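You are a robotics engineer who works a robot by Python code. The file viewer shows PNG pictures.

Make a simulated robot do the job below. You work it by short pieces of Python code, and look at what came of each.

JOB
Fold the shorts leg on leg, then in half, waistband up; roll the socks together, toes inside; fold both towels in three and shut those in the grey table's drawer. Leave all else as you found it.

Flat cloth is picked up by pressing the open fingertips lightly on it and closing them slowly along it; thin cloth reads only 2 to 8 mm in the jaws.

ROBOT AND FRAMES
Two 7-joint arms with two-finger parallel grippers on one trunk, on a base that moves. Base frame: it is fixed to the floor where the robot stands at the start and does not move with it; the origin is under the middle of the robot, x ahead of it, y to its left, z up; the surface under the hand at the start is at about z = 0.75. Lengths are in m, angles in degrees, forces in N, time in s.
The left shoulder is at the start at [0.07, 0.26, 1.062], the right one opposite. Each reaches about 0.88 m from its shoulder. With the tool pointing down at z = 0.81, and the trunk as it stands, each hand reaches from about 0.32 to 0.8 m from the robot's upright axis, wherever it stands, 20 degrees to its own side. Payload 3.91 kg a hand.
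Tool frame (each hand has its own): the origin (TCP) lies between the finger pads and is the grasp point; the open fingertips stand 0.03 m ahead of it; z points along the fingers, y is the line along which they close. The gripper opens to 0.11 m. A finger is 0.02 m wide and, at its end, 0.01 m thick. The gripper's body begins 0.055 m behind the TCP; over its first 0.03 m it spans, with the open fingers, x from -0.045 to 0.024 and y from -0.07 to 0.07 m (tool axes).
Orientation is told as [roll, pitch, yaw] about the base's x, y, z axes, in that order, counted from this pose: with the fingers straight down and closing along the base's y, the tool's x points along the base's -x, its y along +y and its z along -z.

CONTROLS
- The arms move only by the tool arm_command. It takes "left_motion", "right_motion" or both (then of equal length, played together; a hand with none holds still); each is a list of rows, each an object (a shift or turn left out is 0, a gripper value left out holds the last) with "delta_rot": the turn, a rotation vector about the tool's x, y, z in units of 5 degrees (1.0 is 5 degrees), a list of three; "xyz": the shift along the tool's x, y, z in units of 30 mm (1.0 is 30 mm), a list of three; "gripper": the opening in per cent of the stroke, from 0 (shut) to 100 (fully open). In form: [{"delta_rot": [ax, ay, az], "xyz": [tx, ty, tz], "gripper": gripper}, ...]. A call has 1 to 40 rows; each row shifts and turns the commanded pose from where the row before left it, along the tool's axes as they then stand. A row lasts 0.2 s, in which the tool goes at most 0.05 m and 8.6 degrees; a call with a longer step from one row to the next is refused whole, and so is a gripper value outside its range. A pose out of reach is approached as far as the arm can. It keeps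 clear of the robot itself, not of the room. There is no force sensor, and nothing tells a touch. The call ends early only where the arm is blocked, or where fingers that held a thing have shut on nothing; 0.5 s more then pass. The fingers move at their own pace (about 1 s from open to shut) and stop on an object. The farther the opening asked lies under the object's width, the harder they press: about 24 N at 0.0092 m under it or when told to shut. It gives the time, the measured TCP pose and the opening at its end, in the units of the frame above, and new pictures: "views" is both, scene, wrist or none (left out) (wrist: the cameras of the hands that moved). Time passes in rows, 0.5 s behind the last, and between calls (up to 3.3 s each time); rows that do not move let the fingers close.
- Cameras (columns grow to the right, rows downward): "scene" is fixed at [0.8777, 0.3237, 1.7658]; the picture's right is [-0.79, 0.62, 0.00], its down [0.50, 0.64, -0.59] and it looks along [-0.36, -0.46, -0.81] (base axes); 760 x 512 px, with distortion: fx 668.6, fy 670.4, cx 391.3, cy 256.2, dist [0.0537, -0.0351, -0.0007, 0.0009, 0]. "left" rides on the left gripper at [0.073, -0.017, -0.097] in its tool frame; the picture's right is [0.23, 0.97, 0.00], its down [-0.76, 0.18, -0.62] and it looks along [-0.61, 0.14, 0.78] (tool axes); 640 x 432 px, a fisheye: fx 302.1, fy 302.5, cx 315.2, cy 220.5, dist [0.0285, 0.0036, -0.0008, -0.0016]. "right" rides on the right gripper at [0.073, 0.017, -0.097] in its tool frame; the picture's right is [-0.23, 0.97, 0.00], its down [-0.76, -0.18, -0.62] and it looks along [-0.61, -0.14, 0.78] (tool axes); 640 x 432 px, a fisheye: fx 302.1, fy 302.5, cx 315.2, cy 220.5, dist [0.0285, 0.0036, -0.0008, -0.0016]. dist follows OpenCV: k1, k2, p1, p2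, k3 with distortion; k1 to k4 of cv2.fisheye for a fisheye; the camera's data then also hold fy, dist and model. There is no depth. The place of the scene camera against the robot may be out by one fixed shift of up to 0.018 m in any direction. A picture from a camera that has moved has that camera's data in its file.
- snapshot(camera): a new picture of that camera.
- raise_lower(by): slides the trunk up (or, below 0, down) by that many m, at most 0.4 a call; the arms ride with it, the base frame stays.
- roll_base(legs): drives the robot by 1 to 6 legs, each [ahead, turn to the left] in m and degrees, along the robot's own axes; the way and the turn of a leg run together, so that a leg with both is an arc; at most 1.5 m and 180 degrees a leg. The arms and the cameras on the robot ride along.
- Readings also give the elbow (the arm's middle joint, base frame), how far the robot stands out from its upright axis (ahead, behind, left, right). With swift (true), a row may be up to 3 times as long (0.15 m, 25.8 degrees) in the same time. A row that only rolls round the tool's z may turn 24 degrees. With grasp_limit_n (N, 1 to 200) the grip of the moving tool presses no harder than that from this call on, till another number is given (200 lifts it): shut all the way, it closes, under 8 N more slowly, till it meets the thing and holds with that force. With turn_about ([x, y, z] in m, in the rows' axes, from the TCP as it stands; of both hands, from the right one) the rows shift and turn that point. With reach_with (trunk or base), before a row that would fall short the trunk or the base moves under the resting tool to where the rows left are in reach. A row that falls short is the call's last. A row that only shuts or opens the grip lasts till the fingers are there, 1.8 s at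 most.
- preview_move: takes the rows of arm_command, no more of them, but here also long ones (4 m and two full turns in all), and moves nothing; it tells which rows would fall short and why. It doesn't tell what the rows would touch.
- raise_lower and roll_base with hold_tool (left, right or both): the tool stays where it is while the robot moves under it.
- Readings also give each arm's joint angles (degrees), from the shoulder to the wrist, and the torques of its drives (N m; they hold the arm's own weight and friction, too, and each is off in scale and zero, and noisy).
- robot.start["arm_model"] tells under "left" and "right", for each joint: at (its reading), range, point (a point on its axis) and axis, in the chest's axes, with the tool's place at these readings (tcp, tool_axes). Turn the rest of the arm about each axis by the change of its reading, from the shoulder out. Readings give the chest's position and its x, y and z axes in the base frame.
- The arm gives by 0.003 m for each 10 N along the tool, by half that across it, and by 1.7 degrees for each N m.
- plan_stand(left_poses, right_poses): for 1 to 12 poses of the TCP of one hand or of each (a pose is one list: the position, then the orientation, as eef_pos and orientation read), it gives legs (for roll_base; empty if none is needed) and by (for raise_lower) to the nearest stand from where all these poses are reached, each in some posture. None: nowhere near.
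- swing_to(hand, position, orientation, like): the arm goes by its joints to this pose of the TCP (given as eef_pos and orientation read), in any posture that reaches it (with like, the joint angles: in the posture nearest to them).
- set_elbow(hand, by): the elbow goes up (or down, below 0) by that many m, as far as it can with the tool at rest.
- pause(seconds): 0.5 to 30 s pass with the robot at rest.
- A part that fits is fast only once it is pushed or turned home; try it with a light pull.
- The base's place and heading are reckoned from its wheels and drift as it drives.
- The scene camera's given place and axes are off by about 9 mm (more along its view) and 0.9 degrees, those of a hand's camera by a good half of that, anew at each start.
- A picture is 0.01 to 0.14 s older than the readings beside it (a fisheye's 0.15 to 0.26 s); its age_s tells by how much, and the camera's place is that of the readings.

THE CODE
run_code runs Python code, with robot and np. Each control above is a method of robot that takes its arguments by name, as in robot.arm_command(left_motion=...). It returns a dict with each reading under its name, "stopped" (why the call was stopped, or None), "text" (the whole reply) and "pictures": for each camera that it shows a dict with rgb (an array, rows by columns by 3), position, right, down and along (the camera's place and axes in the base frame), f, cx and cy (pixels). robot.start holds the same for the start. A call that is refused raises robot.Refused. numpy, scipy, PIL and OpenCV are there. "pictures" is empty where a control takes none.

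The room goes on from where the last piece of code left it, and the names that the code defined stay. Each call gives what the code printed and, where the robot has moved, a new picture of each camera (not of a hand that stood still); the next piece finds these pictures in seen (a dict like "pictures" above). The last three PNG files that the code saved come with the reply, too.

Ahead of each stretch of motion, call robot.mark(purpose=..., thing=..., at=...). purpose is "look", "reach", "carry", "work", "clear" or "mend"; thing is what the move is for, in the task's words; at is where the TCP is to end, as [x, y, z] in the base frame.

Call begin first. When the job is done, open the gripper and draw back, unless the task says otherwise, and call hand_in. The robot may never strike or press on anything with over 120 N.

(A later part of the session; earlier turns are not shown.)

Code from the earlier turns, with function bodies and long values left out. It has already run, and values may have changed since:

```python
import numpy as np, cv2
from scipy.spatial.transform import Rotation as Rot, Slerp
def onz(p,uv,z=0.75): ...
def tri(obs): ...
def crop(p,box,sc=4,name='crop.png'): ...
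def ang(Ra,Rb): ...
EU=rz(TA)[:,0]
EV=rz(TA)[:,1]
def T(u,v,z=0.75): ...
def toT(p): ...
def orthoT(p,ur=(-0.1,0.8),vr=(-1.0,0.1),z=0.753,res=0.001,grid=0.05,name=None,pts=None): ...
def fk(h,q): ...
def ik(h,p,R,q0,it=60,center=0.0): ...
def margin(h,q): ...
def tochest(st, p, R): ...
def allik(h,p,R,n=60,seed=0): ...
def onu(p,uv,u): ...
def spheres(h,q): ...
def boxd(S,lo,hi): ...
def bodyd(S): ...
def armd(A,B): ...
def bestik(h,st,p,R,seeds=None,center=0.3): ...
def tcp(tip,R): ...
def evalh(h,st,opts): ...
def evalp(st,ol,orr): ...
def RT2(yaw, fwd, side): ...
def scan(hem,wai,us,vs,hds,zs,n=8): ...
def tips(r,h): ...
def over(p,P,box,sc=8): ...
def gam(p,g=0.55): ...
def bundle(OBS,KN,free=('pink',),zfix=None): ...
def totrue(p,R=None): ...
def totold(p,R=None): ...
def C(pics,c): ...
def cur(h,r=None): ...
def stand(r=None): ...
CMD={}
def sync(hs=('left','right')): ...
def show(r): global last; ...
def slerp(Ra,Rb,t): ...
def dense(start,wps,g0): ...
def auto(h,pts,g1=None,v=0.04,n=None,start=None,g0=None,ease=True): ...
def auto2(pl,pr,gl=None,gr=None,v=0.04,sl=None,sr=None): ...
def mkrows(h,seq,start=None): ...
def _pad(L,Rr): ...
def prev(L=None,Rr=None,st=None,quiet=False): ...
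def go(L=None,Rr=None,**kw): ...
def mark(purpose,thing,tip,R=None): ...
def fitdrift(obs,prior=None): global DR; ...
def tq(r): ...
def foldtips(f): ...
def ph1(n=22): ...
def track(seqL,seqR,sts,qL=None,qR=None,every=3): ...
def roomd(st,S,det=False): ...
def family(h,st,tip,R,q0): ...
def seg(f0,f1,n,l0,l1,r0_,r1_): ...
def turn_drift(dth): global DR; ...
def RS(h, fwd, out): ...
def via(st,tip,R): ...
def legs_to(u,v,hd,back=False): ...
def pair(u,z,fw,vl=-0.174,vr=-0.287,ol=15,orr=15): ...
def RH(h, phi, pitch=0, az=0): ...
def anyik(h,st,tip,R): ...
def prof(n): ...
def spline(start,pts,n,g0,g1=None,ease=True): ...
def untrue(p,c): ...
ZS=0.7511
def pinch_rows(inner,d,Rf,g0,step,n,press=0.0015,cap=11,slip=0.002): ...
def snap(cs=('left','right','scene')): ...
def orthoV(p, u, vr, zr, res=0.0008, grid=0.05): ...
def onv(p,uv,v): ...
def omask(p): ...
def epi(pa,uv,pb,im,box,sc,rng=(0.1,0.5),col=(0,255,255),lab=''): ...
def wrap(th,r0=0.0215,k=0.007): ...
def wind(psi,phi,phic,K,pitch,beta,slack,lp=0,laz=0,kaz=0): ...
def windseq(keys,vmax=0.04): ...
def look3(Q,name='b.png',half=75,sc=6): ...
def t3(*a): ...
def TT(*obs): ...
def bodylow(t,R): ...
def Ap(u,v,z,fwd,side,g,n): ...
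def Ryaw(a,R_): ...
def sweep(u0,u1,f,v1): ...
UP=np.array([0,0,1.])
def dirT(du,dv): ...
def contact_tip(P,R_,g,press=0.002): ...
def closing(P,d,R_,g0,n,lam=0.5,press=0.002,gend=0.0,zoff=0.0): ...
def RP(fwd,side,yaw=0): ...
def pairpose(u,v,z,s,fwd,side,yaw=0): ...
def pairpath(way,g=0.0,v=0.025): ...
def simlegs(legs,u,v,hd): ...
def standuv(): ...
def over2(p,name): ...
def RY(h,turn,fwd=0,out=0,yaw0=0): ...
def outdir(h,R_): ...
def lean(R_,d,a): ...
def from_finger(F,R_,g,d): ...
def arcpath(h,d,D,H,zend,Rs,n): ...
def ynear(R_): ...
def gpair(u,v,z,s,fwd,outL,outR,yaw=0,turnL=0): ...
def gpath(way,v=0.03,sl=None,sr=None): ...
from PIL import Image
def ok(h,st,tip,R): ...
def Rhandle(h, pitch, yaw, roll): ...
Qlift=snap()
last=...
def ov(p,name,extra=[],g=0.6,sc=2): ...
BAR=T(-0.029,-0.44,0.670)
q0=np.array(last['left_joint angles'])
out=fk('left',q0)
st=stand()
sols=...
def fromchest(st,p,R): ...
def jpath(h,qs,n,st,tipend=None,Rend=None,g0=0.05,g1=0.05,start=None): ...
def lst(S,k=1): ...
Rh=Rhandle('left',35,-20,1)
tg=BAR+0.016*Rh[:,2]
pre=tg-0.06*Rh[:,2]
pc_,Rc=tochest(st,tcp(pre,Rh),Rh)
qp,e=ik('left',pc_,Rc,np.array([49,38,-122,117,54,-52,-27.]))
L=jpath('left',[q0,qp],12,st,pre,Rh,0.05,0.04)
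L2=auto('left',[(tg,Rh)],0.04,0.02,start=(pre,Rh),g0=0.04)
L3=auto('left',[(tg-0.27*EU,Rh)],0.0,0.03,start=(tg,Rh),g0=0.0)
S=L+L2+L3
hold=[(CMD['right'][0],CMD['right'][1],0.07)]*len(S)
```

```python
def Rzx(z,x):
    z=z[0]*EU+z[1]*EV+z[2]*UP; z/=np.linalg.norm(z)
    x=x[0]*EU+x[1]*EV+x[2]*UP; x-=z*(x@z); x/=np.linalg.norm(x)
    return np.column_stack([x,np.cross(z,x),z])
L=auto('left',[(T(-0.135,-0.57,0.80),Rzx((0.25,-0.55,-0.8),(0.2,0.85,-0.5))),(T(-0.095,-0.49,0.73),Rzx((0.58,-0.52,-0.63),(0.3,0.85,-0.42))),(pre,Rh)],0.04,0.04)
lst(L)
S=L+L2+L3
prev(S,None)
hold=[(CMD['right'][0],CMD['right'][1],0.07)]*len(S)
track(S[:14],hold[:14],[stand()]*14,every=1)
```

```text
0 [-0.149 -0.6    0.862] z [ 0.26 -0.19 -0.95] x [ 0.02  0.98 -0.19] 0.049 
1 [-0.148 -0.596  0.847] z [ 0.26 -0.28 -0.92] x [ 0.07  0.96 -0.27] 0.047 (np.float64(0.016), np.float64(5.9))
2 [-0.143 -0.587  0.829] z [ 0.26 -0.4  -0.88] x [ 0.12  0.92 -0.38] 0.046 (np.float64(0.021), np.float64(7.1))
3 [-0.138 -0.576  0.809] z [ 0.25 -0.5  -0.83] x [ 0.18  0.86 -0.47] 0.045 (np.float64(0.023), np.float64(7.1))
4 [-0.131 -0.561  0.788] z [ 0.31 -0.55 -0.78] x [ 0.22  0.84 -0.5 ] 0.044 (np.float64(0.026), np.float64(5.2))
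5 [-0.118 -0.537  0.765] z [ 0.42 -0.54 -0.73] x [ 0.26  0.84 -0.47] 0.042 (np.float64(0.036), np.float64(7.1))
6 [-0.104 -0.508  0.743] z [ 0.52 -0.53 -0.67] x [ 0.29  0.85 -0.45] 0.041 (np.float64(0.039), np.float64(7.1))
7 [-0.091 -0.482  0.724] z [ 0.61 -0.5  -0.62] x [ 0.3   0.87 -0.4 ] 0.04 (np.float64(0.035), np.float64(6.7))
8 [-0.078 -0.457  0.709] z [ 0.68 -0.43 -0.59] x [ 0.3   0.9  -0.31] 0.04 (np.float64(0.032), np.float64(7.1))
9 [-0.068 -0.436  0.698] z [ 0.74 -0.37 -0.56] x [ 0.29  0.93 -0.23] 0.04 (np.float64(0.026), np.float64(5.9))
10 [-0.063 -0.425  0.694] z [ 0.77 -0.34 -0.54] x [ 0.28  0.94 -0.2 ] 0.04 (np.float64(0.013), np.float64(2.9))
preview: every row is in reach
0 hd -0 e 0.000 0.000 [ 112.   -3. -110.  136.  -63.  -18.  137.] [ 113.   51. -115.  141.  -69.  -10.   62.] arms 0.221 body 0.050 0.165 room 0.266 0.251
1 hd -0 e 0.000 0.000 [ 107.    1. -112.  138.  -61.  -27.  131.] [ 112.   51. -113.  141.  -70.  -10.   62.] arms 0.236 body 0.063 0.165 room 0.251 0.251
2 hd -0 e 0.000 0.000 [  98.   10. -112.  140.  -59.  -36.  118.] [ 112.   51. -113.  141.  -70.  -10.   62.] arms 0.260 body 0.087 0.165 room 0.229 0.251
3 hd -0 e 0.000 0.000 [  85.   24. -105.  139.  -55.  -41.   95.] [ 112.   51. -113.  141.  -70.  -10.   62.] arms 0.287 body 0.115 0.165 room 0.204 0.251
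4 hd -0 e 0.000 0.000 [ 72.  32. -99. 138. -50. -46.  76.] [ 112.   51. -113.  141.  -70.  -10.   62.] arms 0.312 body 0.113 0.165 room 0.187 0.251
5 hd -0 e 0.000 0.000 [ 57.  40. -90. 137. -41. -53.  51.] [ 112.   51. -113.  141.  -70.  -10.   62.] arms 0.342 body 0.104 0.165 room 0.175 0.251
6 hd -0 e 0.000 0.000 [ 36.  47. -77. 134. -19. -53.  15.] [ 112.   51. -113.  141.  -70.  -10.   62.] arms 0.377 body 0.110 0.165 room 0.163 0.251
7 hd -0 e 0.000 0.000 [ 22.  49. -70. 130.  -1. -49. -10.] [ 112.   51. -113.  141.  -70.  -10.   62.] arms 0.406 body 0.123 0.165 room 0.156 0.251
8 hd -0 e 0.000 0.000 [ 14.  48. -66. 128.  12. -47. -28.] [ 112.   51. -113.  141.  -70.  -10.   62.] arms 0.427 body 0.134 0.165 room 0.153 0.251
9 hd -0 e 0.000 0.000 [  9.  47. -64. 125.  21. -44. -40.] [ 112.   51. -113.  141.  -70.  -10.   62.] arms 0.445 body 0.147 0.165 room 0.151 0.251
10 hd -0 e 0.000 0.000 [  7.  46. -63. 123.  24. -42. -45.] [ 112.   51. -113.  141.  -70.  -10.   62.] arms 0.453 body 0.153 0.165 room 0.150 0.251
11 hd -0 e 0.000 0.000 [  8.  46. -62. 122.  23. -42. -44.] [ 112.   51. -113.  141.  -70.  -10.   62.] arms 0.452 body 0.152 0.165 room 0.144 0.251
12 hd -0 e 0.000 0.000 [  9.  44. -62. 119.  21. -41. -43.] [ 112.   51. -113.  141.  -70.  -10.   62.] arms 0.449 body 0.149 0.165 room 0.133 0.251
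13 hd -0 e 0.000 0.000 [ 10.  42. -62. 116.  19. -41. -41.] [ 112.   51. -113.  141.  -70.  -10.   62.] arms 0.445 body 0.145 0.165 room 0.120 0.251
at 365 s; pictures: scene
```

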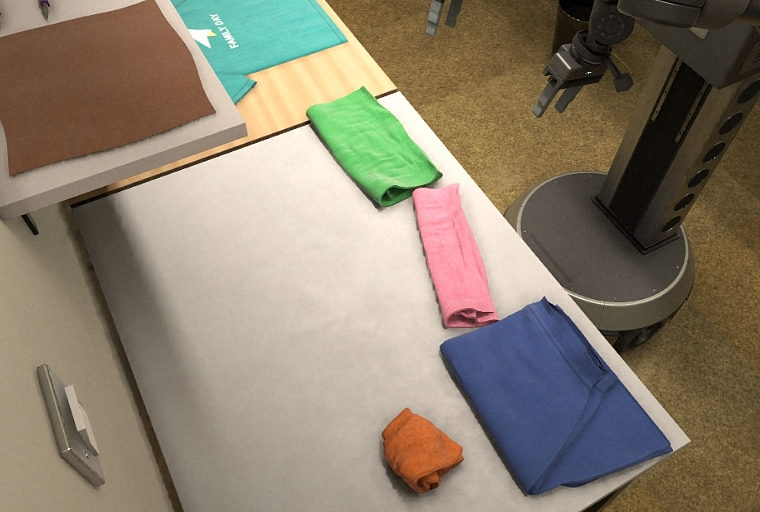

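```python
mark('reach',"grey table's drawer handle",tg,Rh)
r=go(L,None)
Q=snap()
hb=[(T(-0.029,-0.529,0.670),T(-0.029,-0.368,0.670)),(T(-0.029,-0.529,0.670),T(0.009,-0.529,0.670)),(T(-0.029,-0.368,0.670),T(0.009,-0.368,0.670))]
ov(Q['left'],'/tmp/h1.png',hb)
print(tq(r))
```

```text
t 367.7 stopped None | standT [-0.512 -0.606  1.136] -0.3
  left tip [-0.064 -0.424  0.693] err [-1.   0.6 -0.3] 0.3 rpyT [  56.  -11. -106.] gap 0.0396 q [18, 49, -79, 124, 34, -43, -42]
  right tip [-0.091 -0.898  0.881] err [-0.6  0.2  0.4] 0.1 rpyT [-16.   2. 114.] gap 0.0686 q [118, 49, -122, 140, -64, -11, 62]
  tq L [8.05, 6.31, 5.8, 5.34, 0.89, 0.64, 0.18] R [13.95, -3.86, 6.09, -0.72, 0.04, -0.13, -0.15]
None
at 368 s; pictures: scene, left, h1.png
```

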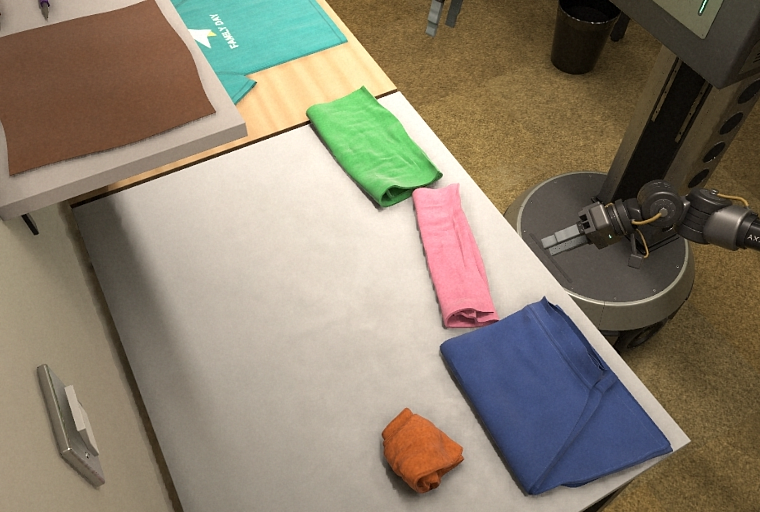

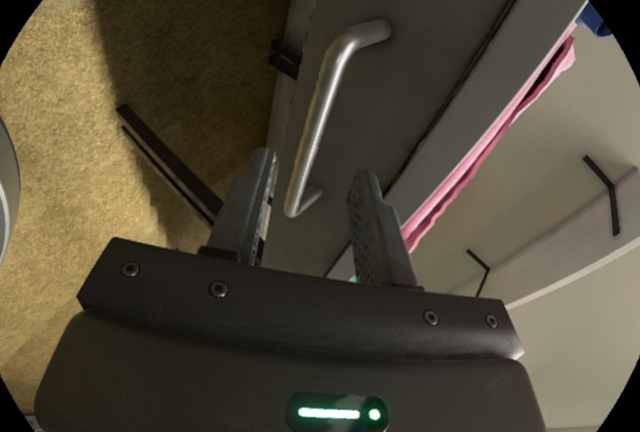

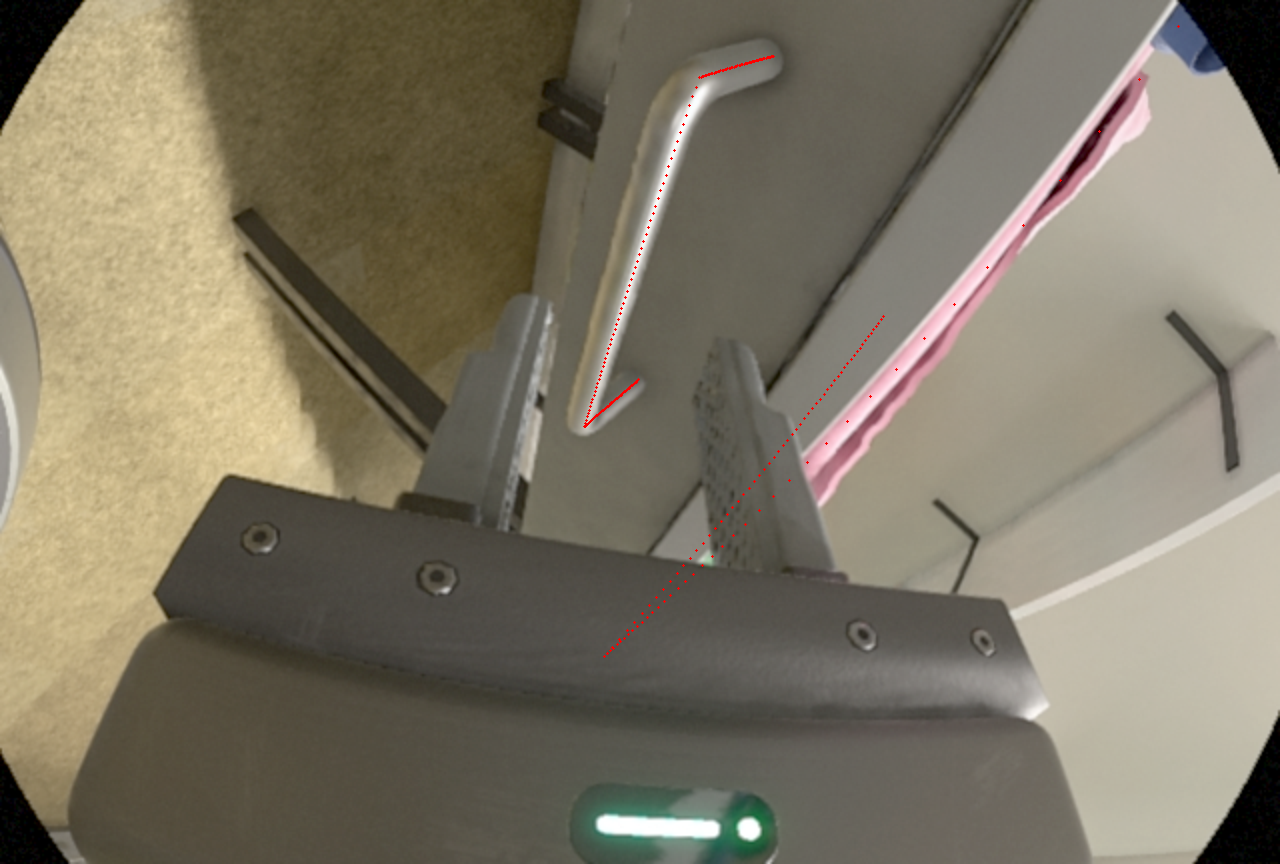

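```python
BAR=T(-0.030,-0.44,0.669); tg=BAR+0.017*Rh[:,2]
L2=auto('left',[(tg,Rh)],0.04,0.02)+[(tg,Rh,0.0)]
r=go(L2,None); tq(r)
g=r['left_finger_gap']; print(g)
if not r['stopped'] and 0.006<g<0.016:
    L3=auto('left',[(tg-0.25*EU,Rh)],0.0,0.022,g0=0.0)
    print(len(L3))
    mark('work',"grey table's drawer",L3[-1][0],Rh)
    r=go(L3,None); tq(r)
Q=snap()
```

```text
t 369.9 stopped None | standT [-0.512 -0.606  1.135] -0.3
  left tip [-0.018 -0.446  0.659] err [-1.1  0.2 -0.8] 0.3 rpyT [  56.  -11. -107.] gap 0.0119 q [23, 44, -80, 112, 27, -41, -34]
  right tip [-0.09  -0.898  0.881] err [-0.4  0.3  0.3] 0.1 rpyT [-16.   2. 114.] gap 0.0686 q [118, 49, -122, 140, -64, -10, 62]
  tq L [11.52, 5.15, 7.47, 5.73, 1.47, 1.01, 0.29] R [13.93, -3.74, 6.17, -0.61, 0.04, -0.23, -0.08]
0.0119
13
t 372.9 stopped None | standT [-0.512 -0.606  1.135] -0.3
  left tip [-0.263 -0.445  0.659] err [ 4.4  0.7 -0.5] 0.6 rpyT [  57.  -11. -106.] gap 0.0119 q [-12, 43, -88, 128, 66, -21, -77]
  right tip [-0.09  -0.898  0.88 ] err [ 0.1  0.  -0.1] 0.0 rpyT [-16.   2. 114.] gap 0.0686 q [118, 49, -122, 140, -64, -11, 62]
  tq L [-6.44, 5.03, -2.43, 6.1, -0.86, 0.35, 0.49] R [13.29, -4.17, 6.38, -1.05, 0.04, -0.27, -0.18]
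at 373 s; pictures: scene, left
```

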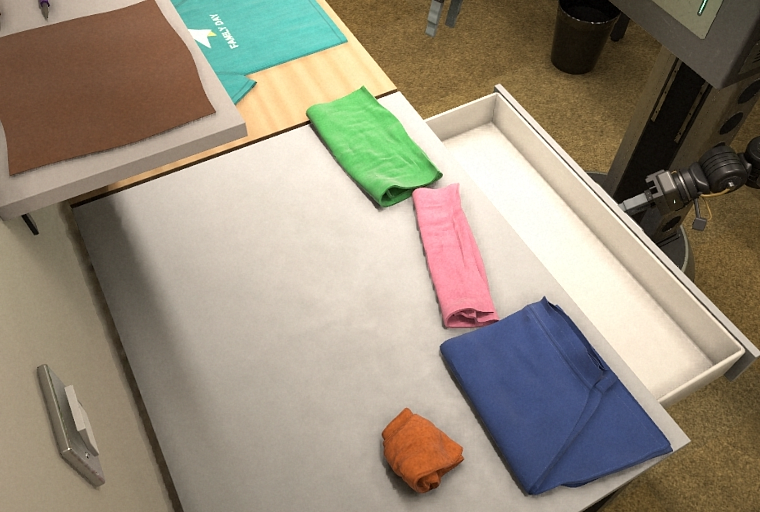

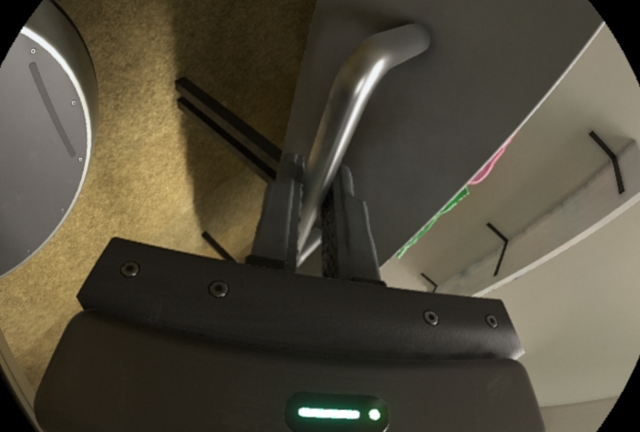

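```python
Q=snap()
crop(Q['scene'],(400,70,560,190),8,'/tmp/h1.png'); crop(Q['scene'],(620,290,760,430),7,'/tmp/h2.png')
im=gam(Q['right'],0.8); im=im['rgb'] if isinstance(im,dict) else im
Image.fromarray(np.asarray(im).astype(np.uint8)).resize((1280,864),Image.BICUBIC).save('/tmp/h3.png')
```

```text
at 373 s; pictures: h1.png, h2.png, h3.png
```

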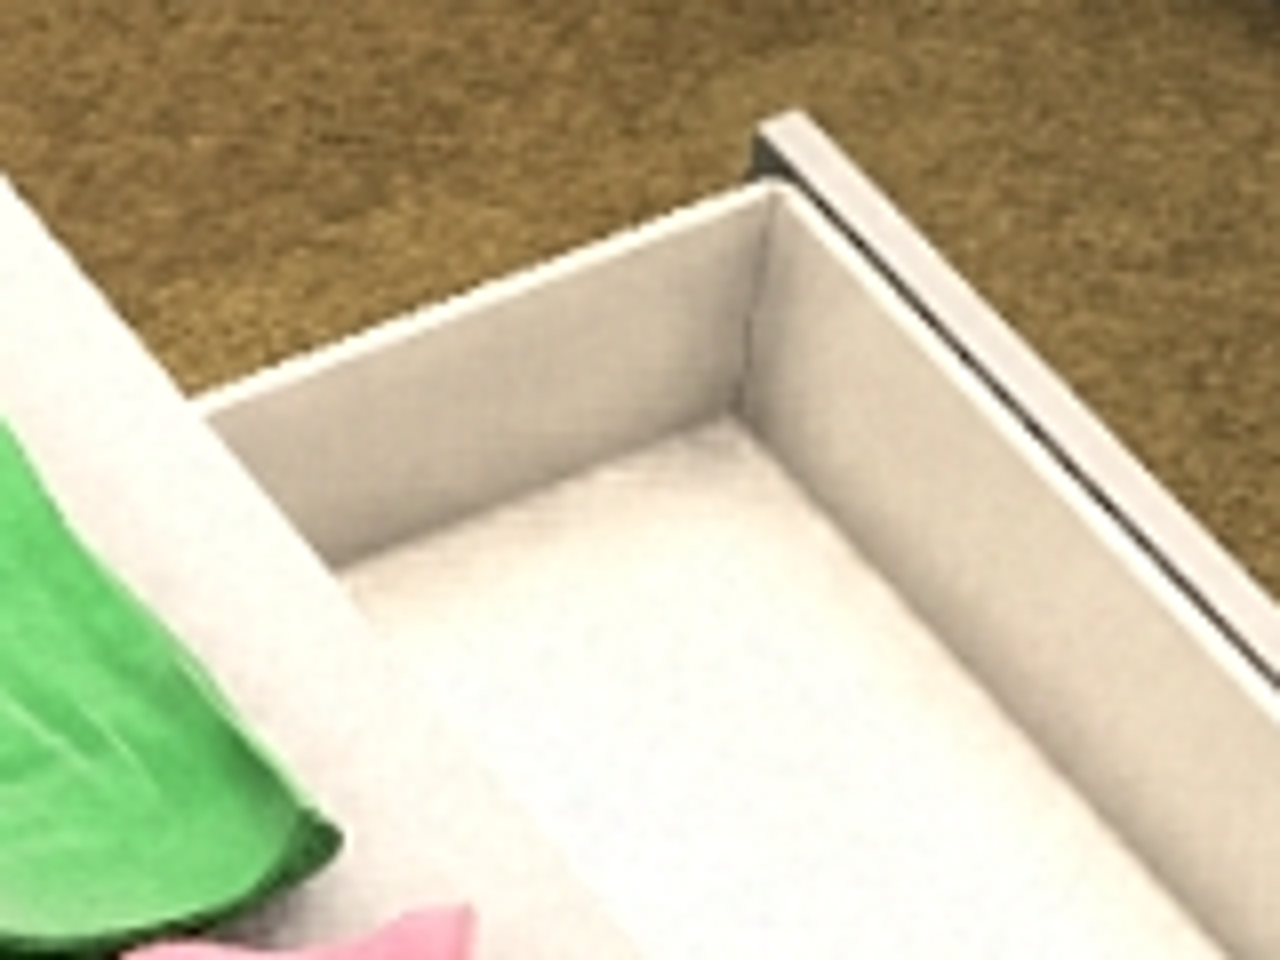

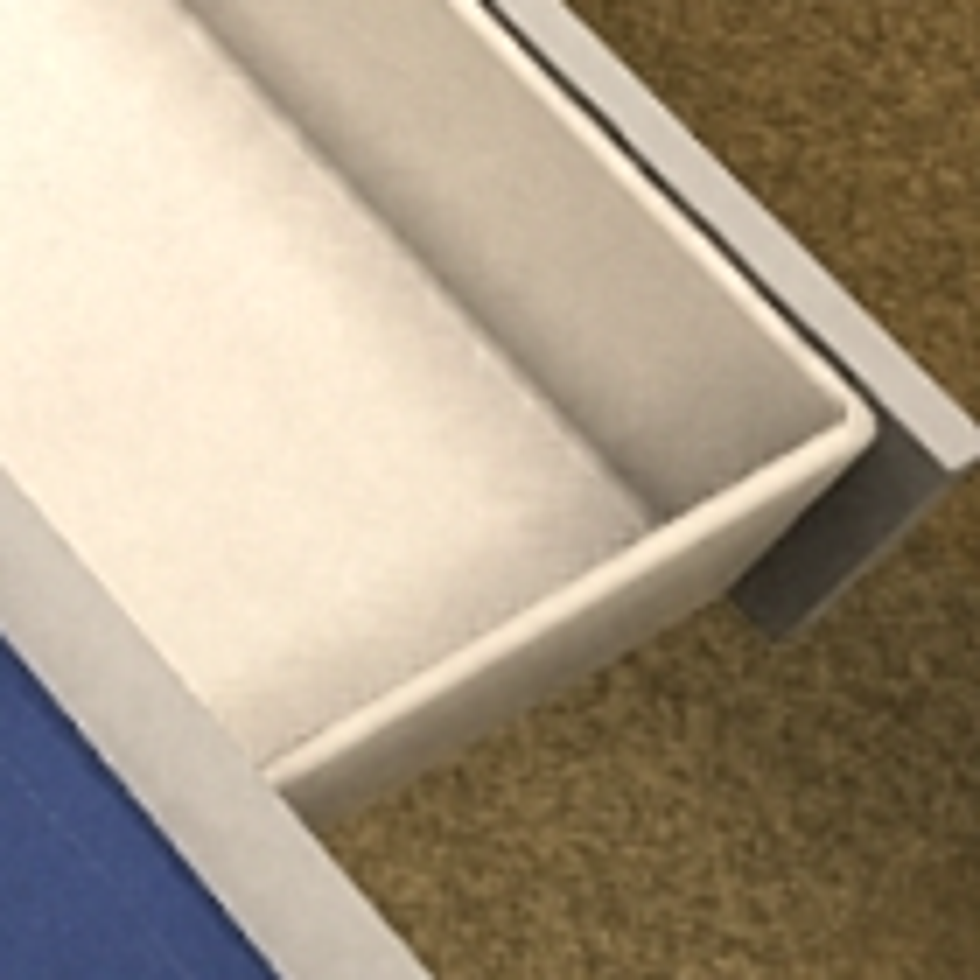

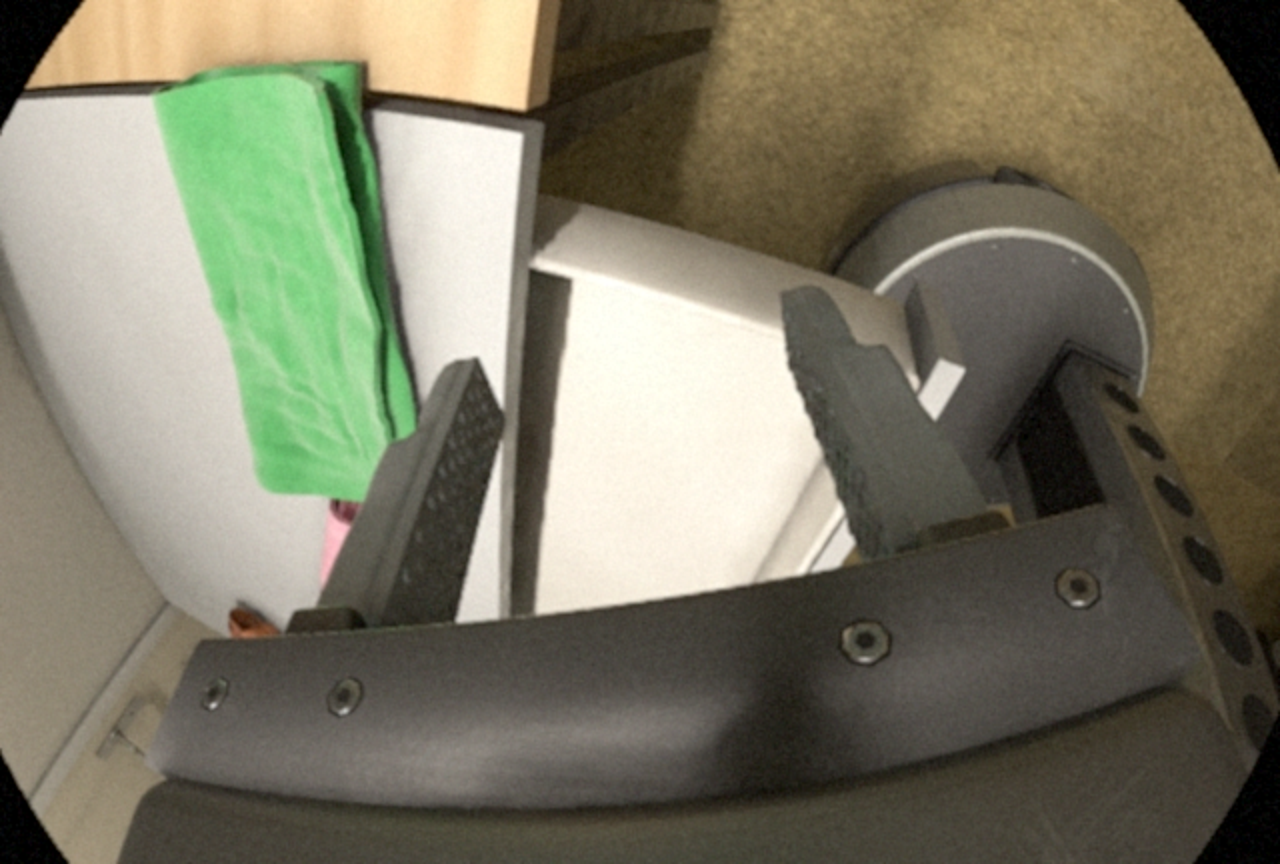

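```python
s1=lambda x,y:(400+x/8-0.5,70+y/8-0.5); s2=lambda x,y:(620+x/7-0.5,290+y/7-0.5)
print('front top right outer'); TT(('scene',s1(800,110)),('right',(966/2,368/2)))
print('front top right inner'); TT(('scene',s1(758,127)),('right',(941/2,359/2)))
for z in (0.715,0.72):
    print(z,'inner top right',toT(np.ravel(onz(Q['scene'],s1(778,193),z))),'inner top left',toT(np.ravel(onz(Q['scene'],s2(847,413),z))), 'rim by edge',toT(np.ravel(onz(Q['scene'],s1(208,418),z))))
for z in (0.625,0.63,0.635):
    print(z,'floor corner',toT(np.ravel(onz(Q['scene'],s1(737,415),z))),'floor left',toT(np.ravel(onz(Q['scene'],s2(652,523),z))),'right cam floor edge',toT(np.ravel(onz(Q['right'],(752/2,578/2),z))))
print('rim right cam',onv(Q['right'],(535/2,262/2),-0.823))
st=stand()
for nm,h,tip,R_ in [('gL','left',T(-0.11,-0.56,0.635),RY('left',0,12,10,0)),('gR','right',T(-0.11,-0.74,0.635),RY('right',0,12,10,0)),
    ('pL','left',T(-0.12,-0.25,0.635),RY('left',0,12,10,0)),('pR','right',T(-0.12,-0.44,0.635),RY('right',0,12,10,0)),
    ('pR20','right',T(-0.12,-0.44,0.635),RY('right',0,12,20,0)),('pRhi','right',T(-0.1,-0.44,0.82),RY('right',0,15,10,0)),
    ('gLhi','left',T(-0.1,-0.56,0.82),RY('left',0,15,10,0)),('gRhi','right',T(-0.1,-0.74,0.82),RY('right',0,15,10,0)),
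    ('p2L','left',T(-0.21,-0.51,0.635),RY('left',0,0,10,0)),('p2R','right',T(-0.21,-0.70,0.635),RY('right',0,0,10,0))]:
    r_=anyik(h,st,tip,R_)
    print('  ',nm, None if r_ is None else (round(r_[0],3), np.round(r_[1]).astype(int).tolist()))
```

```text
front top right outer
[-0.233 -0.844  0.72 ] [[-0.2, 0.0], [0.2, 0.3]]
front top right inner
[-0.218 -0.844  0.72 ] [[-0.1, 0.0], [0.2, 0.3]]
0.715 inner top right [-0.212 -0.822  0.715] inner top left [-0.217 -0.077  0.715] rim by edge [-0.019 -0.821  0.715]
0.72 inner top right [-0.208 -0.818  0.72 ] inner top left [-0.213 -0.076  0.72 ] rim by edge [-0.016 -0.817  0.72 ]
0.625 floor corner [-0.215 -0.825  0.625] floor left [-0.217 -0.092  0.625] right cam floor edge [-0.207 -0.515  0.625]
0.63 floor corner [-0.211 -0.821  0.63 ] floor left [-0.214 -0.091  0.63 ] right cam floor edge [-0.206 -0.521  0.63 ]
0.635 floor corner [-0.208 -0.817  0.635] floor left [-0.21  -0.09   0.635] right cam floor edge [-0.205 -0.527  0.635]
rim right cam [ 0.001 -0.823  0.712]
   gL (np.float64(0.083), [71, 12, -113, 109, -59, -39, 1])
   gR (np.float64(0.096), [69, 27, -111, 115, -55, -40, -12])
   pL (np.float64(0.097), [41, 65, -76, 115, -50, -29, -56])
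   pR (np.float64(0.006), [61, -18, -100, 73, -69, -38, -4])
   pR20 (np.float64(0.024), [58, -9, -98, 83, -58, -42, -12])
   pRhi (np.float64(0.003), [99, -22, -106, 94, -68, -11, 27])
   gLhi (np.float64(0.047), [102, 7, -113, 130, -65, -22, 31])
   gRhi (np.float64(0.023), [102, 23, -115, 137, -64, -25, 21])
   p2L (np.float64(0.068), [66, 20, -112, 122, -64, -36, 5])
   p2R (np.float64(0.068), [67, 19, -112, 121, -64, -36, 5])
at 373 s; pictures: none, as the robot has not moved
```

```python
pR=Qlift['right']; pL=Qlift['left']
f=lambda p,uv,z: np.round(toT(np.ravel(onz(p,(uv[0]/2,uv[1]/2),z))),4)
print('grey edge',[f(pR,uv,ZS) for uv in [(1005,288),(850,222),(485,127),(300,103)]])
print('wood edge',[f(pR,uv,ZS) for uv in [(1020,268),(852,203),(500,113),(300,88)]])
for nm,a,b in [('wood corner',(1020,268),(528,109)),('grey corner',(1005,288),(522,131)),('near right corner',(851,167),(362,64)),('far right corner',(491,122),(157,96))]:
    r_=tri([(pR,(a[0]/2,a[1]/2)),(Q['right'],(b[0]/2,b[1]/2))]); print(nm,np.round(toT(r_[0]),4),r_[1])
print('right end',[f(pR,uv,0.757) for uv in [(575,110),(650,120),(750,142),(850,167)]])
print('top flap end',[f(pR,uv,0.768) for uv in [(560,132),(650,135),(750,158),(835,195)]])
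print('left end bottom',[f(pL,uv,0.754) for uv in [(510,232),(600,228),(740,232),(800,252)]])
print('left end top',[f(pL,uv,0.775) for uv in [(590,236),(660,245),(730,275),(800,308)]])
print('pink corner',f(pL,(708,240),0.765),f(pL,(492,157),0.77))
orthoT(pR,(0.0,0.3),(-1.0,-0.6),0.757,0.0004,0.02,'/tmp/h1.png')
orthoT(pL,(0.0,0.3),(-0.85,-0.5),0.757,0.0004,0.02,'/tmp/h2.png')
```

```text
grey edge [array([ 0.003, -0.903,  0.751]), array([ 0.075, -0.905,  0.751]), array([ 0.234, -0.905,  0.751]), array([ 0.343, -0.906,  0.751])]
wood edge [array([ 0.001, -0.914,  0.751]), array([ 0.077, -0.913,  0.751]), array([ 0.228, -0.913,  0.751]), array([ 0.343, -0.914,  0.751])]
wood corner [-0.002 -0.913  0.746] [[0.4, -1.0], [-0.3, 1.1]]
grey corner [ 0.    -0.903  0.746] [[0.6, -1.3], [-0.4, 1.3]]
near right corner [ 0.082 -0.927  0.752] [[0.0, -0.1], [-0.0, 0.1]]
far right corner [ 0.222 -0.912  0.77 ] [[-0.2, 1.5], [0.1, -1.1]]
right end [array([ 0.192, -0.922,  0.757]), array([ 0.161, -0.924,  0.757]), array([ 0.122, -0.926,  0.757]), array([ 0.083, -0.928,  0.757])]
top flap end [array([ 0.193, -0.914,  0.768]), array([ 0.158, -0.921,  0.768]), array([ 0.12 , -0.922,  0.768]), array([ 0.086, -0.918,  0.768])]
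left end bottom [array([ 0.053, -0.637,  0.754]), array([ 0.091, -0.63 ,  0.754]), array([ 0.156, -0.621,  0.754]), array([ 0.192, -0.625,  0.754])]
left end top [array([ 0.081, -0.623,  0.775]), array([ 0.111, -0.623,  0.775]), array([ 0.147, -0.632,  0.775]), array([ 0.192, -0.644,  0.775])]
pink corner [ 0.136 -0.622  0.765] [ 0.038 -0.597  0.77 ]
at 373 s; pictures: h1.png, h2.png
```

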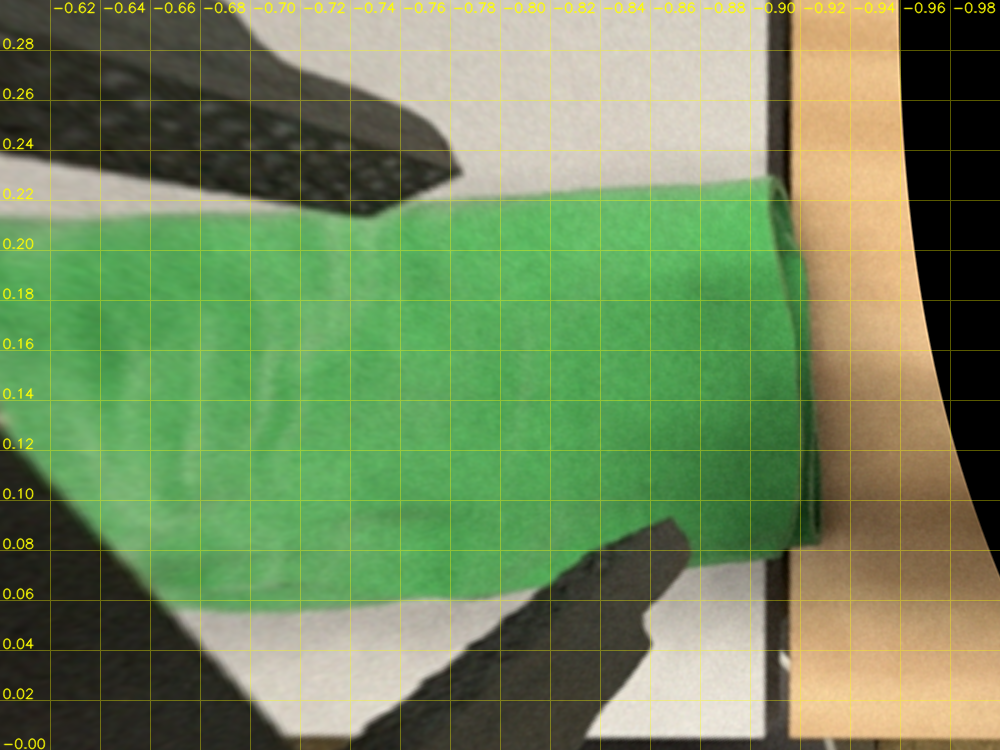

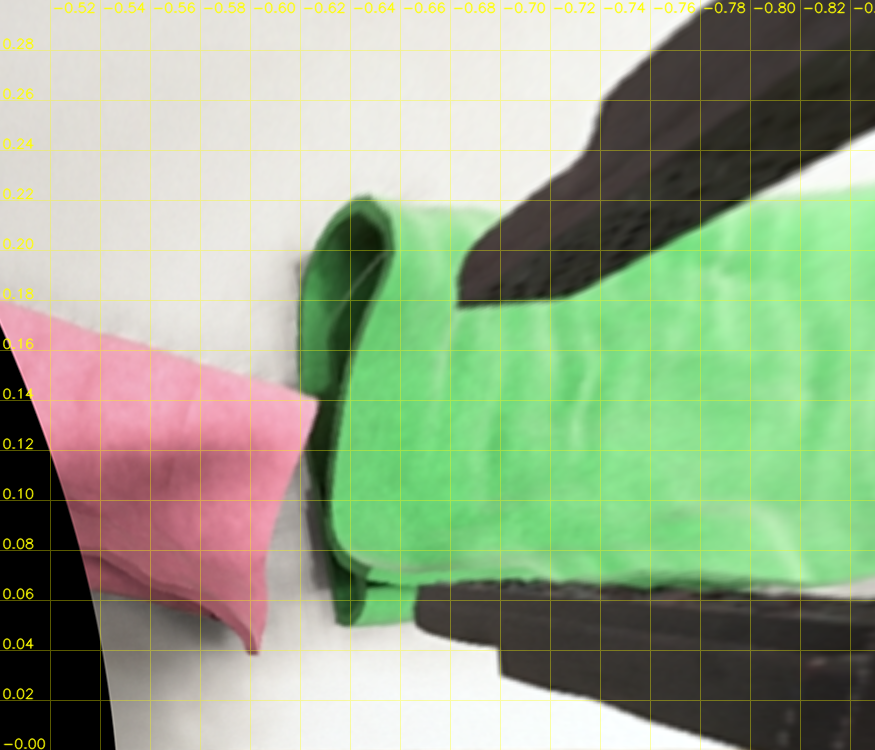

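```python
def fcorn(R_,g,s):
    # corners of the end face of the finger on side s (tool y sign), from the tip centre
    return np.array([R_@np.array([x,s*y,0]) for x in (-0.01,0.01) for y in (g/2,g/2+0.01)])
def endpose(h,u,v,g,out,fwd,zin=None,zout=None,yaw=0):
    # (u,v): inner finger's pad edge; heights above the surface plane z0 are absolute z of the lowest corner
    R_=Ryaw(yaw,RP(fwd,out if h=='left' else -out,0))
    o=Ryaw(yaw,np.eye(3))@(EV if h=='left' else -EV)
    so=np.sign(R_[:,1]@o)
    ci=fcorn(R_,g,-so); co=fcorn(R_,g,so)
    P=T(u,v,0.0)-R_@np.array([0,-so*g/2,0])
    P[2]=(zin-ci[:,2].min()) if zin is not None else (zout-co[:,2].min())
    return P,R_,g
def fh(h,P,R_,g):
    so=np.sign(R_[:,1]@(EV if h=='left' else -EV))
    return np.round([P[2]+fcorn(R_,g,-so)[:,2].min(),P[2]+fcorn(R_,g,so)[:,2].min()],4)
for h in ('left','right'):
    P_,R_,g=endpose(h,0.15,-0.8,0.06,9,20,zout=ZS)
    print(h,np.round(toT(P_),4),fh(h,P_,R_,g),'z',np.round([R_[:,2]@EU,R_[:,2]@EV,R_[2,2]],2),'y',np.round([R_[:,1]@EU,R_[:,1]@EV,R_[2,1]],2), 'ct',np.round(toT(contact_tip(T(0.15,-0.8,ZS),R_,g,0.0)),4))
for fw in (20,25,30,35):
  for o in (9,15):
    P_,R_,g=endpose('left',0.135,-0.718,0.06 if o==9 else 0.02,o,fw,zout=ZS)
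    r_=anyik('left',st,P_,R_); print(fw,o,None if r_ is None else (round(r_[0],3), np.round(r_[1]).astype(int).tolist()))
for fw in (10,15,20):
    P_,R_,g=endpose('right',0.15,-0.87,0.097,4,fw,zout=ZS)
    r_=anyik('right',st,P_,R_); print(fw,None if r_ is None else (round(r_[0],3), np.round(r_[1]).astype(int).tolist()))
```

```text
left [ 0.152 -0.77   0.76 ] [0.761 0.751] z [ 0.34 -0.16 -0.93] y [-0.05 -0.99  0.15] ct [ 0.159 -0.8    0.76 ]
right [ 0.152 -0.83   0.76 ] [0.761 0.751] z [ 0.34  0.16 -0.93] y [ 0.05 -0.99 -0.15] ct [ 0.159 -0.8    0.76 ]
20 9 (np.float64(0.041), [81, -9, -95, 52, -63, -18, -34])
20 15 (np.float64(0.044), [81, -8, -97, 54, -57, -14, -34])
25 9 (np.float64(0.045), [79, -7, -94, 58, -62, -26, -32])
25 15 (np.float64(0.049), [78, -6, -93, 60, -56, -24, -35])
30 9 (np.float64(0.049), [77, -5, -92, 63, -61, -34, -33])
30 15 (np.float64(0.052), [77, -4, -93, 65, -54, -31, -36])
35 9 (np.float64(0.051), [76, -4, -93, 68, -58, -40, -32])
35 15 (np.float64(0.054), [74, -2, -92, 69, -51, -39, -38])
10 (np.float64(0.091), [91, 30, -116, 68, -57, 7, -49])
15 (np.float64(0.102), [91, 33, -114, 75, -54, 0, -47])
20 (np.float64(0.109), [90, 37, -111, 80, -51, -8, -47])
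at 373 s; pictures: none, as the robot has not moved
```

```python
tl,Rl=CMD['left']
tl2=cur('left')[0]
Lrel=[(tl+0.003*EU,Rl,0.035),(tl+0.003*EU,Rl,0.04)]+auto('left',[(tl-0.035*Rl[:,2]+0.02*EV,Rl)],0.04,0.02,start=(tl+0.003*EU,Rl),g0=0.04)
hovL=endpose('left',0.135,-0.715,0.07,9,20,zout=ZS+0.07,yaw=5)
hovR=endpose('right',0.15,-0.868,0.097,3,18,zin=ZS+0.06)
s0=(Lrel[-1][0],Lrel[-1][1])
La=auto('left',[(T(-0.27,-0.40,0.76),Rzx((0.6,-0.5,-0.62),(0.45,0.8,-0.2))),(T(-0.15,-0.45,0.82),Rzx((0.42,-0.45,-0.79),(0.78,0.55,0.1))),(T(0.02,-0.58,0.85),Rzx((0.36,-0.28,-0.89),(0.92,0.15,0.33))),hovL[:2]],0.07,0.045,start=s0,g0=0.04)
lst(Lrel+La,2)
Ra=auto('right',[(T(0.03,-0.905,0.87),RY('right',35,17,4,0)),hovR[:2]],0.097,0.04,n=len(La))
S=Lrel+La; SR_=[(CMD['right'][0],CMD['right'][1],0.07)]*len(Lrel)+Ra
prev(S,SR_)
track(S,SR_,[stand()]*len(S),every=2)
```

```text
0 [-0.264 -0.446  0.66 ] z [ 0.77 -0.34 -0.54] x [ 0.28  0.94 -0.2 ] 0.035 
2 [-0.269 -0.44   0.663] z [ 0.77 -0.34 -0.54] x [ 0.28  0.94 -0.2 ] 0.04 (np.float64(0.008), np.float64(0.0))
4 [-0.289 -0.419  0.676] z [ 0.77 -0.34 -0.54] x [ 0.28  0.94 -0.2 ] 0.04 (np.float64(0.016), np.float64(0.0))
6 [-0.291 -0.409  0.697] z [ 0.74 -0.38 -0.56] x [ 0.32  0.93 -0.2 ] 0.042 (np.float64(0.019), np.float64(3.0))
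8 [-0.269 -0.4    0.761] z [ 0.6  -0.5  -0.62] x [ 0.49  0.85 -0.21] 0.047 (np.float64(0.033), np.float64(7.0))
10 [-0.218 -0.415  0.797] z [ 0.51 -0.49 -0.71] x [ 0.66  0.75 -0.05] 0.052 (np.float64(0.035), np.float64(8.2))
12 [-0.153 -0.448  0.819] z [ 0.42 -0.45 -0.79] x [0.81 0.58 0.1 ] 0.057 (np.float64(0.038), np.float64(8.2))
14 [-0.091 -0.489  0.835] z [ 0.39 -0.4  -0.83] x [0.88 0.44 0.2 ] 0.062 (np.float64(0.04), np.float64(5.8))
16 [-0.026 -0.541  0.847] z [ 0.37 -0.33 -0.87] x [0.92 0.28 0.28] 0.067 (np.float64(0.042), np.float64(5.8))
18 [ 0.037 -0.594  0.85 ] z [ 0.36 -0.26 -0.9 ] x [0.93 0.14 0.33] 0.07 (np.float64(0.04), np.float64(3.8))
20 [ 0.097 -0.646  0.841] z [ 0.35 -0.18 -0.92] x [0.93 0.1  0.34] 0.07 (np.float64(0.04), np.float64(2.6))
22 [ 0.134 -0.68   0.831] z [ 0.35 -0.13 -0.93] x [0.94 0.08 0.34] 0.07 (np.float64(0.017), np.float64(1.1))
preview: left hand would fall short: row 9, 10, 11, 12, 13, 14, 15, 16, 17, 18 (row 9: joint 4 at its end (1 is at the shoulder); short by 0.037 m and 7.0 degrees; another posture of the arm reaches the last pose; with reach_with the robot looks for a place from which the rows are in reach)
0 hd -0 e 0.000 0.000 [-18.  42. -78. 129.  58. -21. -77.] [ 113.   51. -115.  141.  -69.  -10.   62.] arms 0.492 body 0.079 0.165 room 0.351 0.251
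2 hd -0 e 0.000 0.000 [-24.  42. -71. 129.  54. -20. -77.] [ 112.   51. -113.  141.  -70.  -10.   62.] arms 0.498 body 0.081 0.165 room 0.356 0.251
4 hd -0 e 0.000 0.000 [-28.  46. -70. 132.  54. -16. -77.] [ 112.   51. -113.  141.  -70.  -10.   62.] arms 0.519 body 0.093 0.165 room 0.376 0.251
6 hd -0 e 0.000 0.000 [-29.  51. -70. 137.  53. -19. -78.] [ 112.   51. -113.  139.  -70.  -10.   59.] arms 0.526 body 0.108 0.165 room 0.374 0.248
8 hd -0 e 0.029 0.000 [-48.  52. -18. 144.   0. -27. -54.] [ 110.   50. -112.  132.  -70.   -9.   46.] arms 0.533 body 0.105 0.163 room 0.330 0.234
10 hd -0 e 0.056 0.000 [ 14.  71. -71. 144.   0. -38. -38.] [ 108.   49. -111.  125.  -69.   -9.   32.] arms 0.488 body 0.127 0.161 room 0.247 0.222
12 hd -0 e 0.035 0.000 [ 101.   42. -147.  144.   -3.  -46.   -2.] [ 106.   47. -110.  118.  -68.   -8.   18.] arms 0.403 body 0.131 0.158 room 0.204 0.211
14 hd -0 e 0.000 0.000 [ 100.   33. -119.  142.  -46.  -41.   28.] [ 104.   45. -109.  110.  -68.   -8.    4.] arms 0.346 body 0.133 0.155 room 0.207 0.204
16 hd -0 e 0.000 0.000 [  96.   24. -105.  126.  -60.  -28.   20.] [ 101.   43. -107.  102.  -67.   -7.  -10.] arms 0.274 body 0.116 0.152 room 0.187 0.193
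18 hd -0 e 0.000 0.000 [  97.   13. -104.  107.  -62.  -19.    7.] [  98.   41. -106.   94.  -65.   -7.  -24.] arms 0.206 body 0.093 0.148 room 0.179 0.178
20 hd -0 e 0.000 0.000 [  96.    1. -104.   82.  -63.  -11.   -4.] [  94.   38. -104.   86.  -64.   -7.  -38.] arms 0.139 body 0.066 0.143 room 0.173 0.161
22 hd -0 e 0.000 0.000 [  93.   -9. -103.   61.  -65.   -8.  -16.] [  92.   37. -102.   80.  -64.   -7.  -48.] arms 0.099 body 0.044 0.140 room 0.164 0.148
at 373 s; pictures: scene
```

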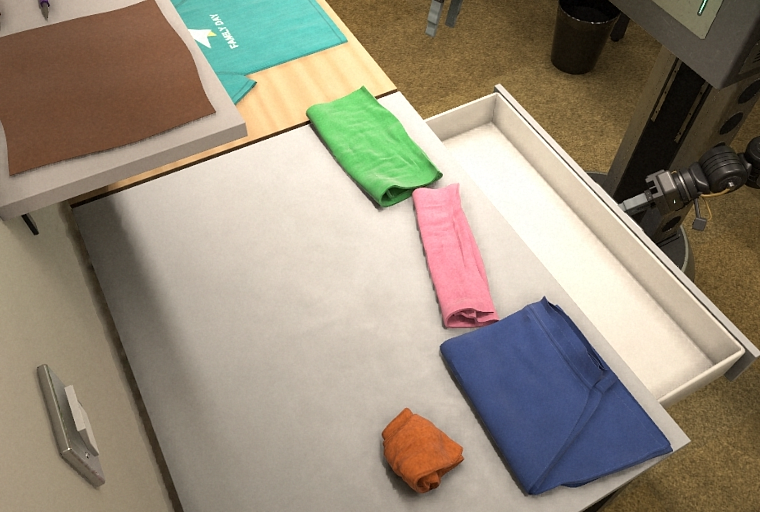

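```python
Lrel=[(tl+0.003*EU,Rl,0.035),(tl+0.003*EU,Rl,0.04)]
s0=(Lrel[-1][0],Lrel[-1][1])
best=None
for name,wps in {
 'a':[(tl-0.036*Rl[:,2],Rl),(T(-0.275,-0.46,0.745),Rzx((0.75,-0.55,-0.38),(0.5,0.8,-0.15))),(T(-0.18,-0.49,0.785),Rzx((0.6,-0.6,-0.52),(0.68,0.7,-0.05))),(T(-0.06,-0.55,0.815),Rzx((0.42,-0.5,-0.76),(0.85,0.45,0.15))),(T(0.05,-0.62,0.84),Rzx((0.36,-0.28,-0.89),(0.92,0.15,0.33))),hovL[:2]],
 'b':[(tl-0.036*Rl[:,2],Rl),(T(-0.27,-0.44,0.74),Rzx((0.75,-0.55,-0.36),(0.5,0.8,-0.15))),(T(-0.17,-0.46,0.78),Rzx((0.62,-0.58,-0.5),(0.68,0.7,-0.05))),(T(-0.05,-0.52,0.815),Rzx((0.42,-0.48,-0.77),(0.85,0.45,0.15))),(T(0.06,-0.61,0.84),Rzx((0.36,-0.28,-0.89),(0.92,0.15,0.33))),hovL[:2]]}.items():
    La=auto('left',wps,0.07,0.045,start=s0,g0=0.04)
    Ra=auto('right',[(T(0.03,-0.905,0.87),RY('right',35,17,4,0)),hovR[:2]],0.097,0.04,n=len(La))
    S=Lrel+La; SR_=[(CMD['right'][0],CMD['right'][1],0.07)]*len(Lrel)+Ra
    print(name,len(S)); prev(S,SR_)
    globals()['S_'+name]=(S,SR_)
lst(S_a[0],1)
track(*S_a,[stand()]*len(S_a[0]),every=2)
```

```text
a 20
preview: left hand would fall short: row 8, 9, 10, 11, 12, 13, 14, 15, 16, 17 (row 8: joint 4 at its end (1 is at the shoulder); short by 0.038 m and 5.0 degrees; another posture of the arm reaches the last pose; with reach_with the robot looks for a place from which the rows are in reach)
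b 20
preview: left hand would fall short: row 9, 10 (row 9: joint 4 at its end (1 is at the shoulder); short by 0.021 m and 3.0 degrees; another posture of the arm reaches the last pose; with reach_with the robot looks for a place from which the rows are in reach)
0 [-0.264 -0.446  0.66 ] z [ 0.77 -0.34 -0.54] x [ 0.28  0.94 -0.2 ] 0.035 
1 [-0.264 -0.446  0.66 ] z [ 0.77 -0.34 -0.54] x [ 0.28  0.94 -0.2 ] 0.04 (np.float64(0.0), np.float64(0.0))
2 [-0.281 -0.438  0.667] z [ 0.77 -0.34 -0.54] x [ 0.28  0.94 -0.2 ] 0.042 (np.float64(0.02), np.float64(0.0))
3 [-0.294 -0.434  0.685] z [ 0.77 -0.36 -0.52] x [ 0.31  0.93 -0.19] 0.045 (np.float64(0.023), np.float64(1.9))
4 [-0.288 -0.445  0.716] z [ 0.77 -0.45 -0.45] x [ 0.42  0.89 -0.18] 0.047 (np.float64(0.033), np.float64(7.6))
5 [-0.276 -0.459  0.744] z [ 0.75 -0.54 -0.38] x [ 0.52  0.84 -0.16] 0.049 (np.float64(0.033), np.float64(7.6))
6 [-0.253 -0.47   0.761] z [ 0.7  -0.57 -0.42] x [ 0.58  0.8  -0.12] 0.052 (np.float64(0.03), np.float64(5.4))
7 [-0.217 -0.479  0.774] z [ 0.65 -0.59 -0.47] x [ 0.64  0.77 -0.08] 0.054 (np.float64(0.04), np.float64(5.5))
8 [-0.18  -0.49   0.785] z [ 0.6  -0.6  -0.52] x [ 0.69  0.73 -0.04] 0.056 (np.float64(0.04), np.float64(5.5))
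9 [-0.149 -0.503  0.794] z [ 0.55 -0.59 -0.59] x [0.74 0.67 0.02] 0.059 (np.float64(0.036), np.float64(7.3))
10 [-0.117 -0.519  0.802] z [ 0.5  -0.57 -0.65] x [0.79 0.61 0.08] 0.061 (np.float64(0.036), np.float64(7.3))
11 [-0.086 -0.536  0.809] z [ 0.46 -0.53 -0.71] x [0.83 0.54 0.13] 0.063 (np.float64(0.036), np.float64(7.3))
12 [-0.055 -0.553  0.816] z [ 0.41 -0.49 -0.77] x [0.87 0.46 0.18] 0.066 (np.float64(0.036), np.float64(7.3))
13 [-0.024 -0.571  0.825] z [ 0.39 -0.44 -0.81] x [0.9  0.38 0.23] 0.068 (np.float64(0.037), np.float64(7.2))
14 [ 0.006 -0.591  0.834] z [ 0.38 -0.38 -0.85] x [0.92 0.29 0.28] 0.07 (np.float64(0.037), np.float64(7.2))
15 [ 0.036 -0.611  0.839] z [ 0.36 -0.31 -0.88] x [0.93 0.19 0.32] 0.07 (np.float64(0.037), np.float64(7.2))
16 [ 0.066 -0.631  0.84 ] z [ 0.36 -0.25 -0.9 ] x [0.93 0.14 0.33] 0.07 (np.float64(0.036), np.float64(5.0))
17 [ 0.096 -0.653  0.838] z [ 0.35 -0.2  -0.91] x [0.93 0.11 0.34] 0.07 (np.float64(0.037), np.float64(3.6))
18 [ 0.121 -0.671  0.834] z [ 0.35 -0.15 -0.92] x [0.94 0.09 0.34] 0.07 (np.float64(0.031), np.float64(3.0))
19 [ 0.134 -0.68   0.831] z [ 0.35 -0.13 -0.93] x [0.94 0.08 0.34] 0.07 (np.float64(0.016), np.float64(1.5))
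0 hd -0 e 0.000 0.000 [-18.  42. -78. 129.  58. -21. -77.] [ 113.   51. -115.  141.  -69.  -10.   62.] arms 0.492 body 0.079 0.165 room 0.351 0.251
2 hd -0 e 0.000 0.000 [-25.  43. -72. 130.  55. -18. -79.] [ 112.   51. -113.  139.  -70.  -10.   59.] arms 0.506 body 0.078 0.165 room 0.368 0.248
4 hd -0 e 0.000 0.000 [-27.  49. -73. 137.  50. -13. -83.] [ 110.   50. -112.  133.  -70.   -9.   47.] arms 0.511 body 0.085 0.163 room 0.374 0.235
6 hd -0 e 0.000 0.000 [-19.  51. -71. 144.  41. -23. -86.] [ 108.   49. -111.  126.  -69.   -9.   33.] arms 0.474 body 0.061 0.161 room 0.333 0.223
8 hd -0 e 0.010 0.000 [ -7.  48. -48. 144.  -0. -45. -58.] [ 106.   48. -110.  119.  -69.   -8.   20.] arms 0.423 body 0.065 0.159 room 0.247 0.213
10 hd -0 e 0.000 0.000 [ 54.  47. -87. 142. -29. -57.  -8.] [ 104.   46. -109.  112.  -68.   -8.    7.] arms 0.362 body 0.093 0.156 room 0.198 0.206
12 hd -0 e 0.000 0.000 [ 77.  32. -94. 131. -54. -42.  16.] [ 102.   44. -108.  105.  -67.   -7.   -6.] arms 0.295 body 0.131 0.153 room 0.164 0.197
14 hd -0 e 0.000 0.000 [ 89.  20. -98. 115. -60. -29.  12.] [  99.   42. -107.   97.  -66.   -7.  -19.] arms 0.229 body 0.107 0.149 room 0.161 0.184
16 hd -0 e 0.000 0.000 [  94.    8. -102.   95.  -62.  -17.    1.] [  96.   40. -105.   90.  -65.   -7.  -32.] arms 0.166 body 0.080 0.145 room 0.168 0.169
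18 hd -0 e 0.000 0.000 [  94.   -5. -103.   69.  -65.   -9.  -12.] [  92.   37. -103.   82.  -64.   -7.  -45.] arms 0.111 body 0.052 0.141 room 0.166 0.152
19 hd -0 e 0.000 0.000 [  93.   -9. -103.   61.  -66.   -8.  -16.] [  92.   37. -102.   80.  -64.   -7.  -48.] arms 0.099 body 0.044 0.140 room 0.164 0.148
at 373 s; pictures: scene
```

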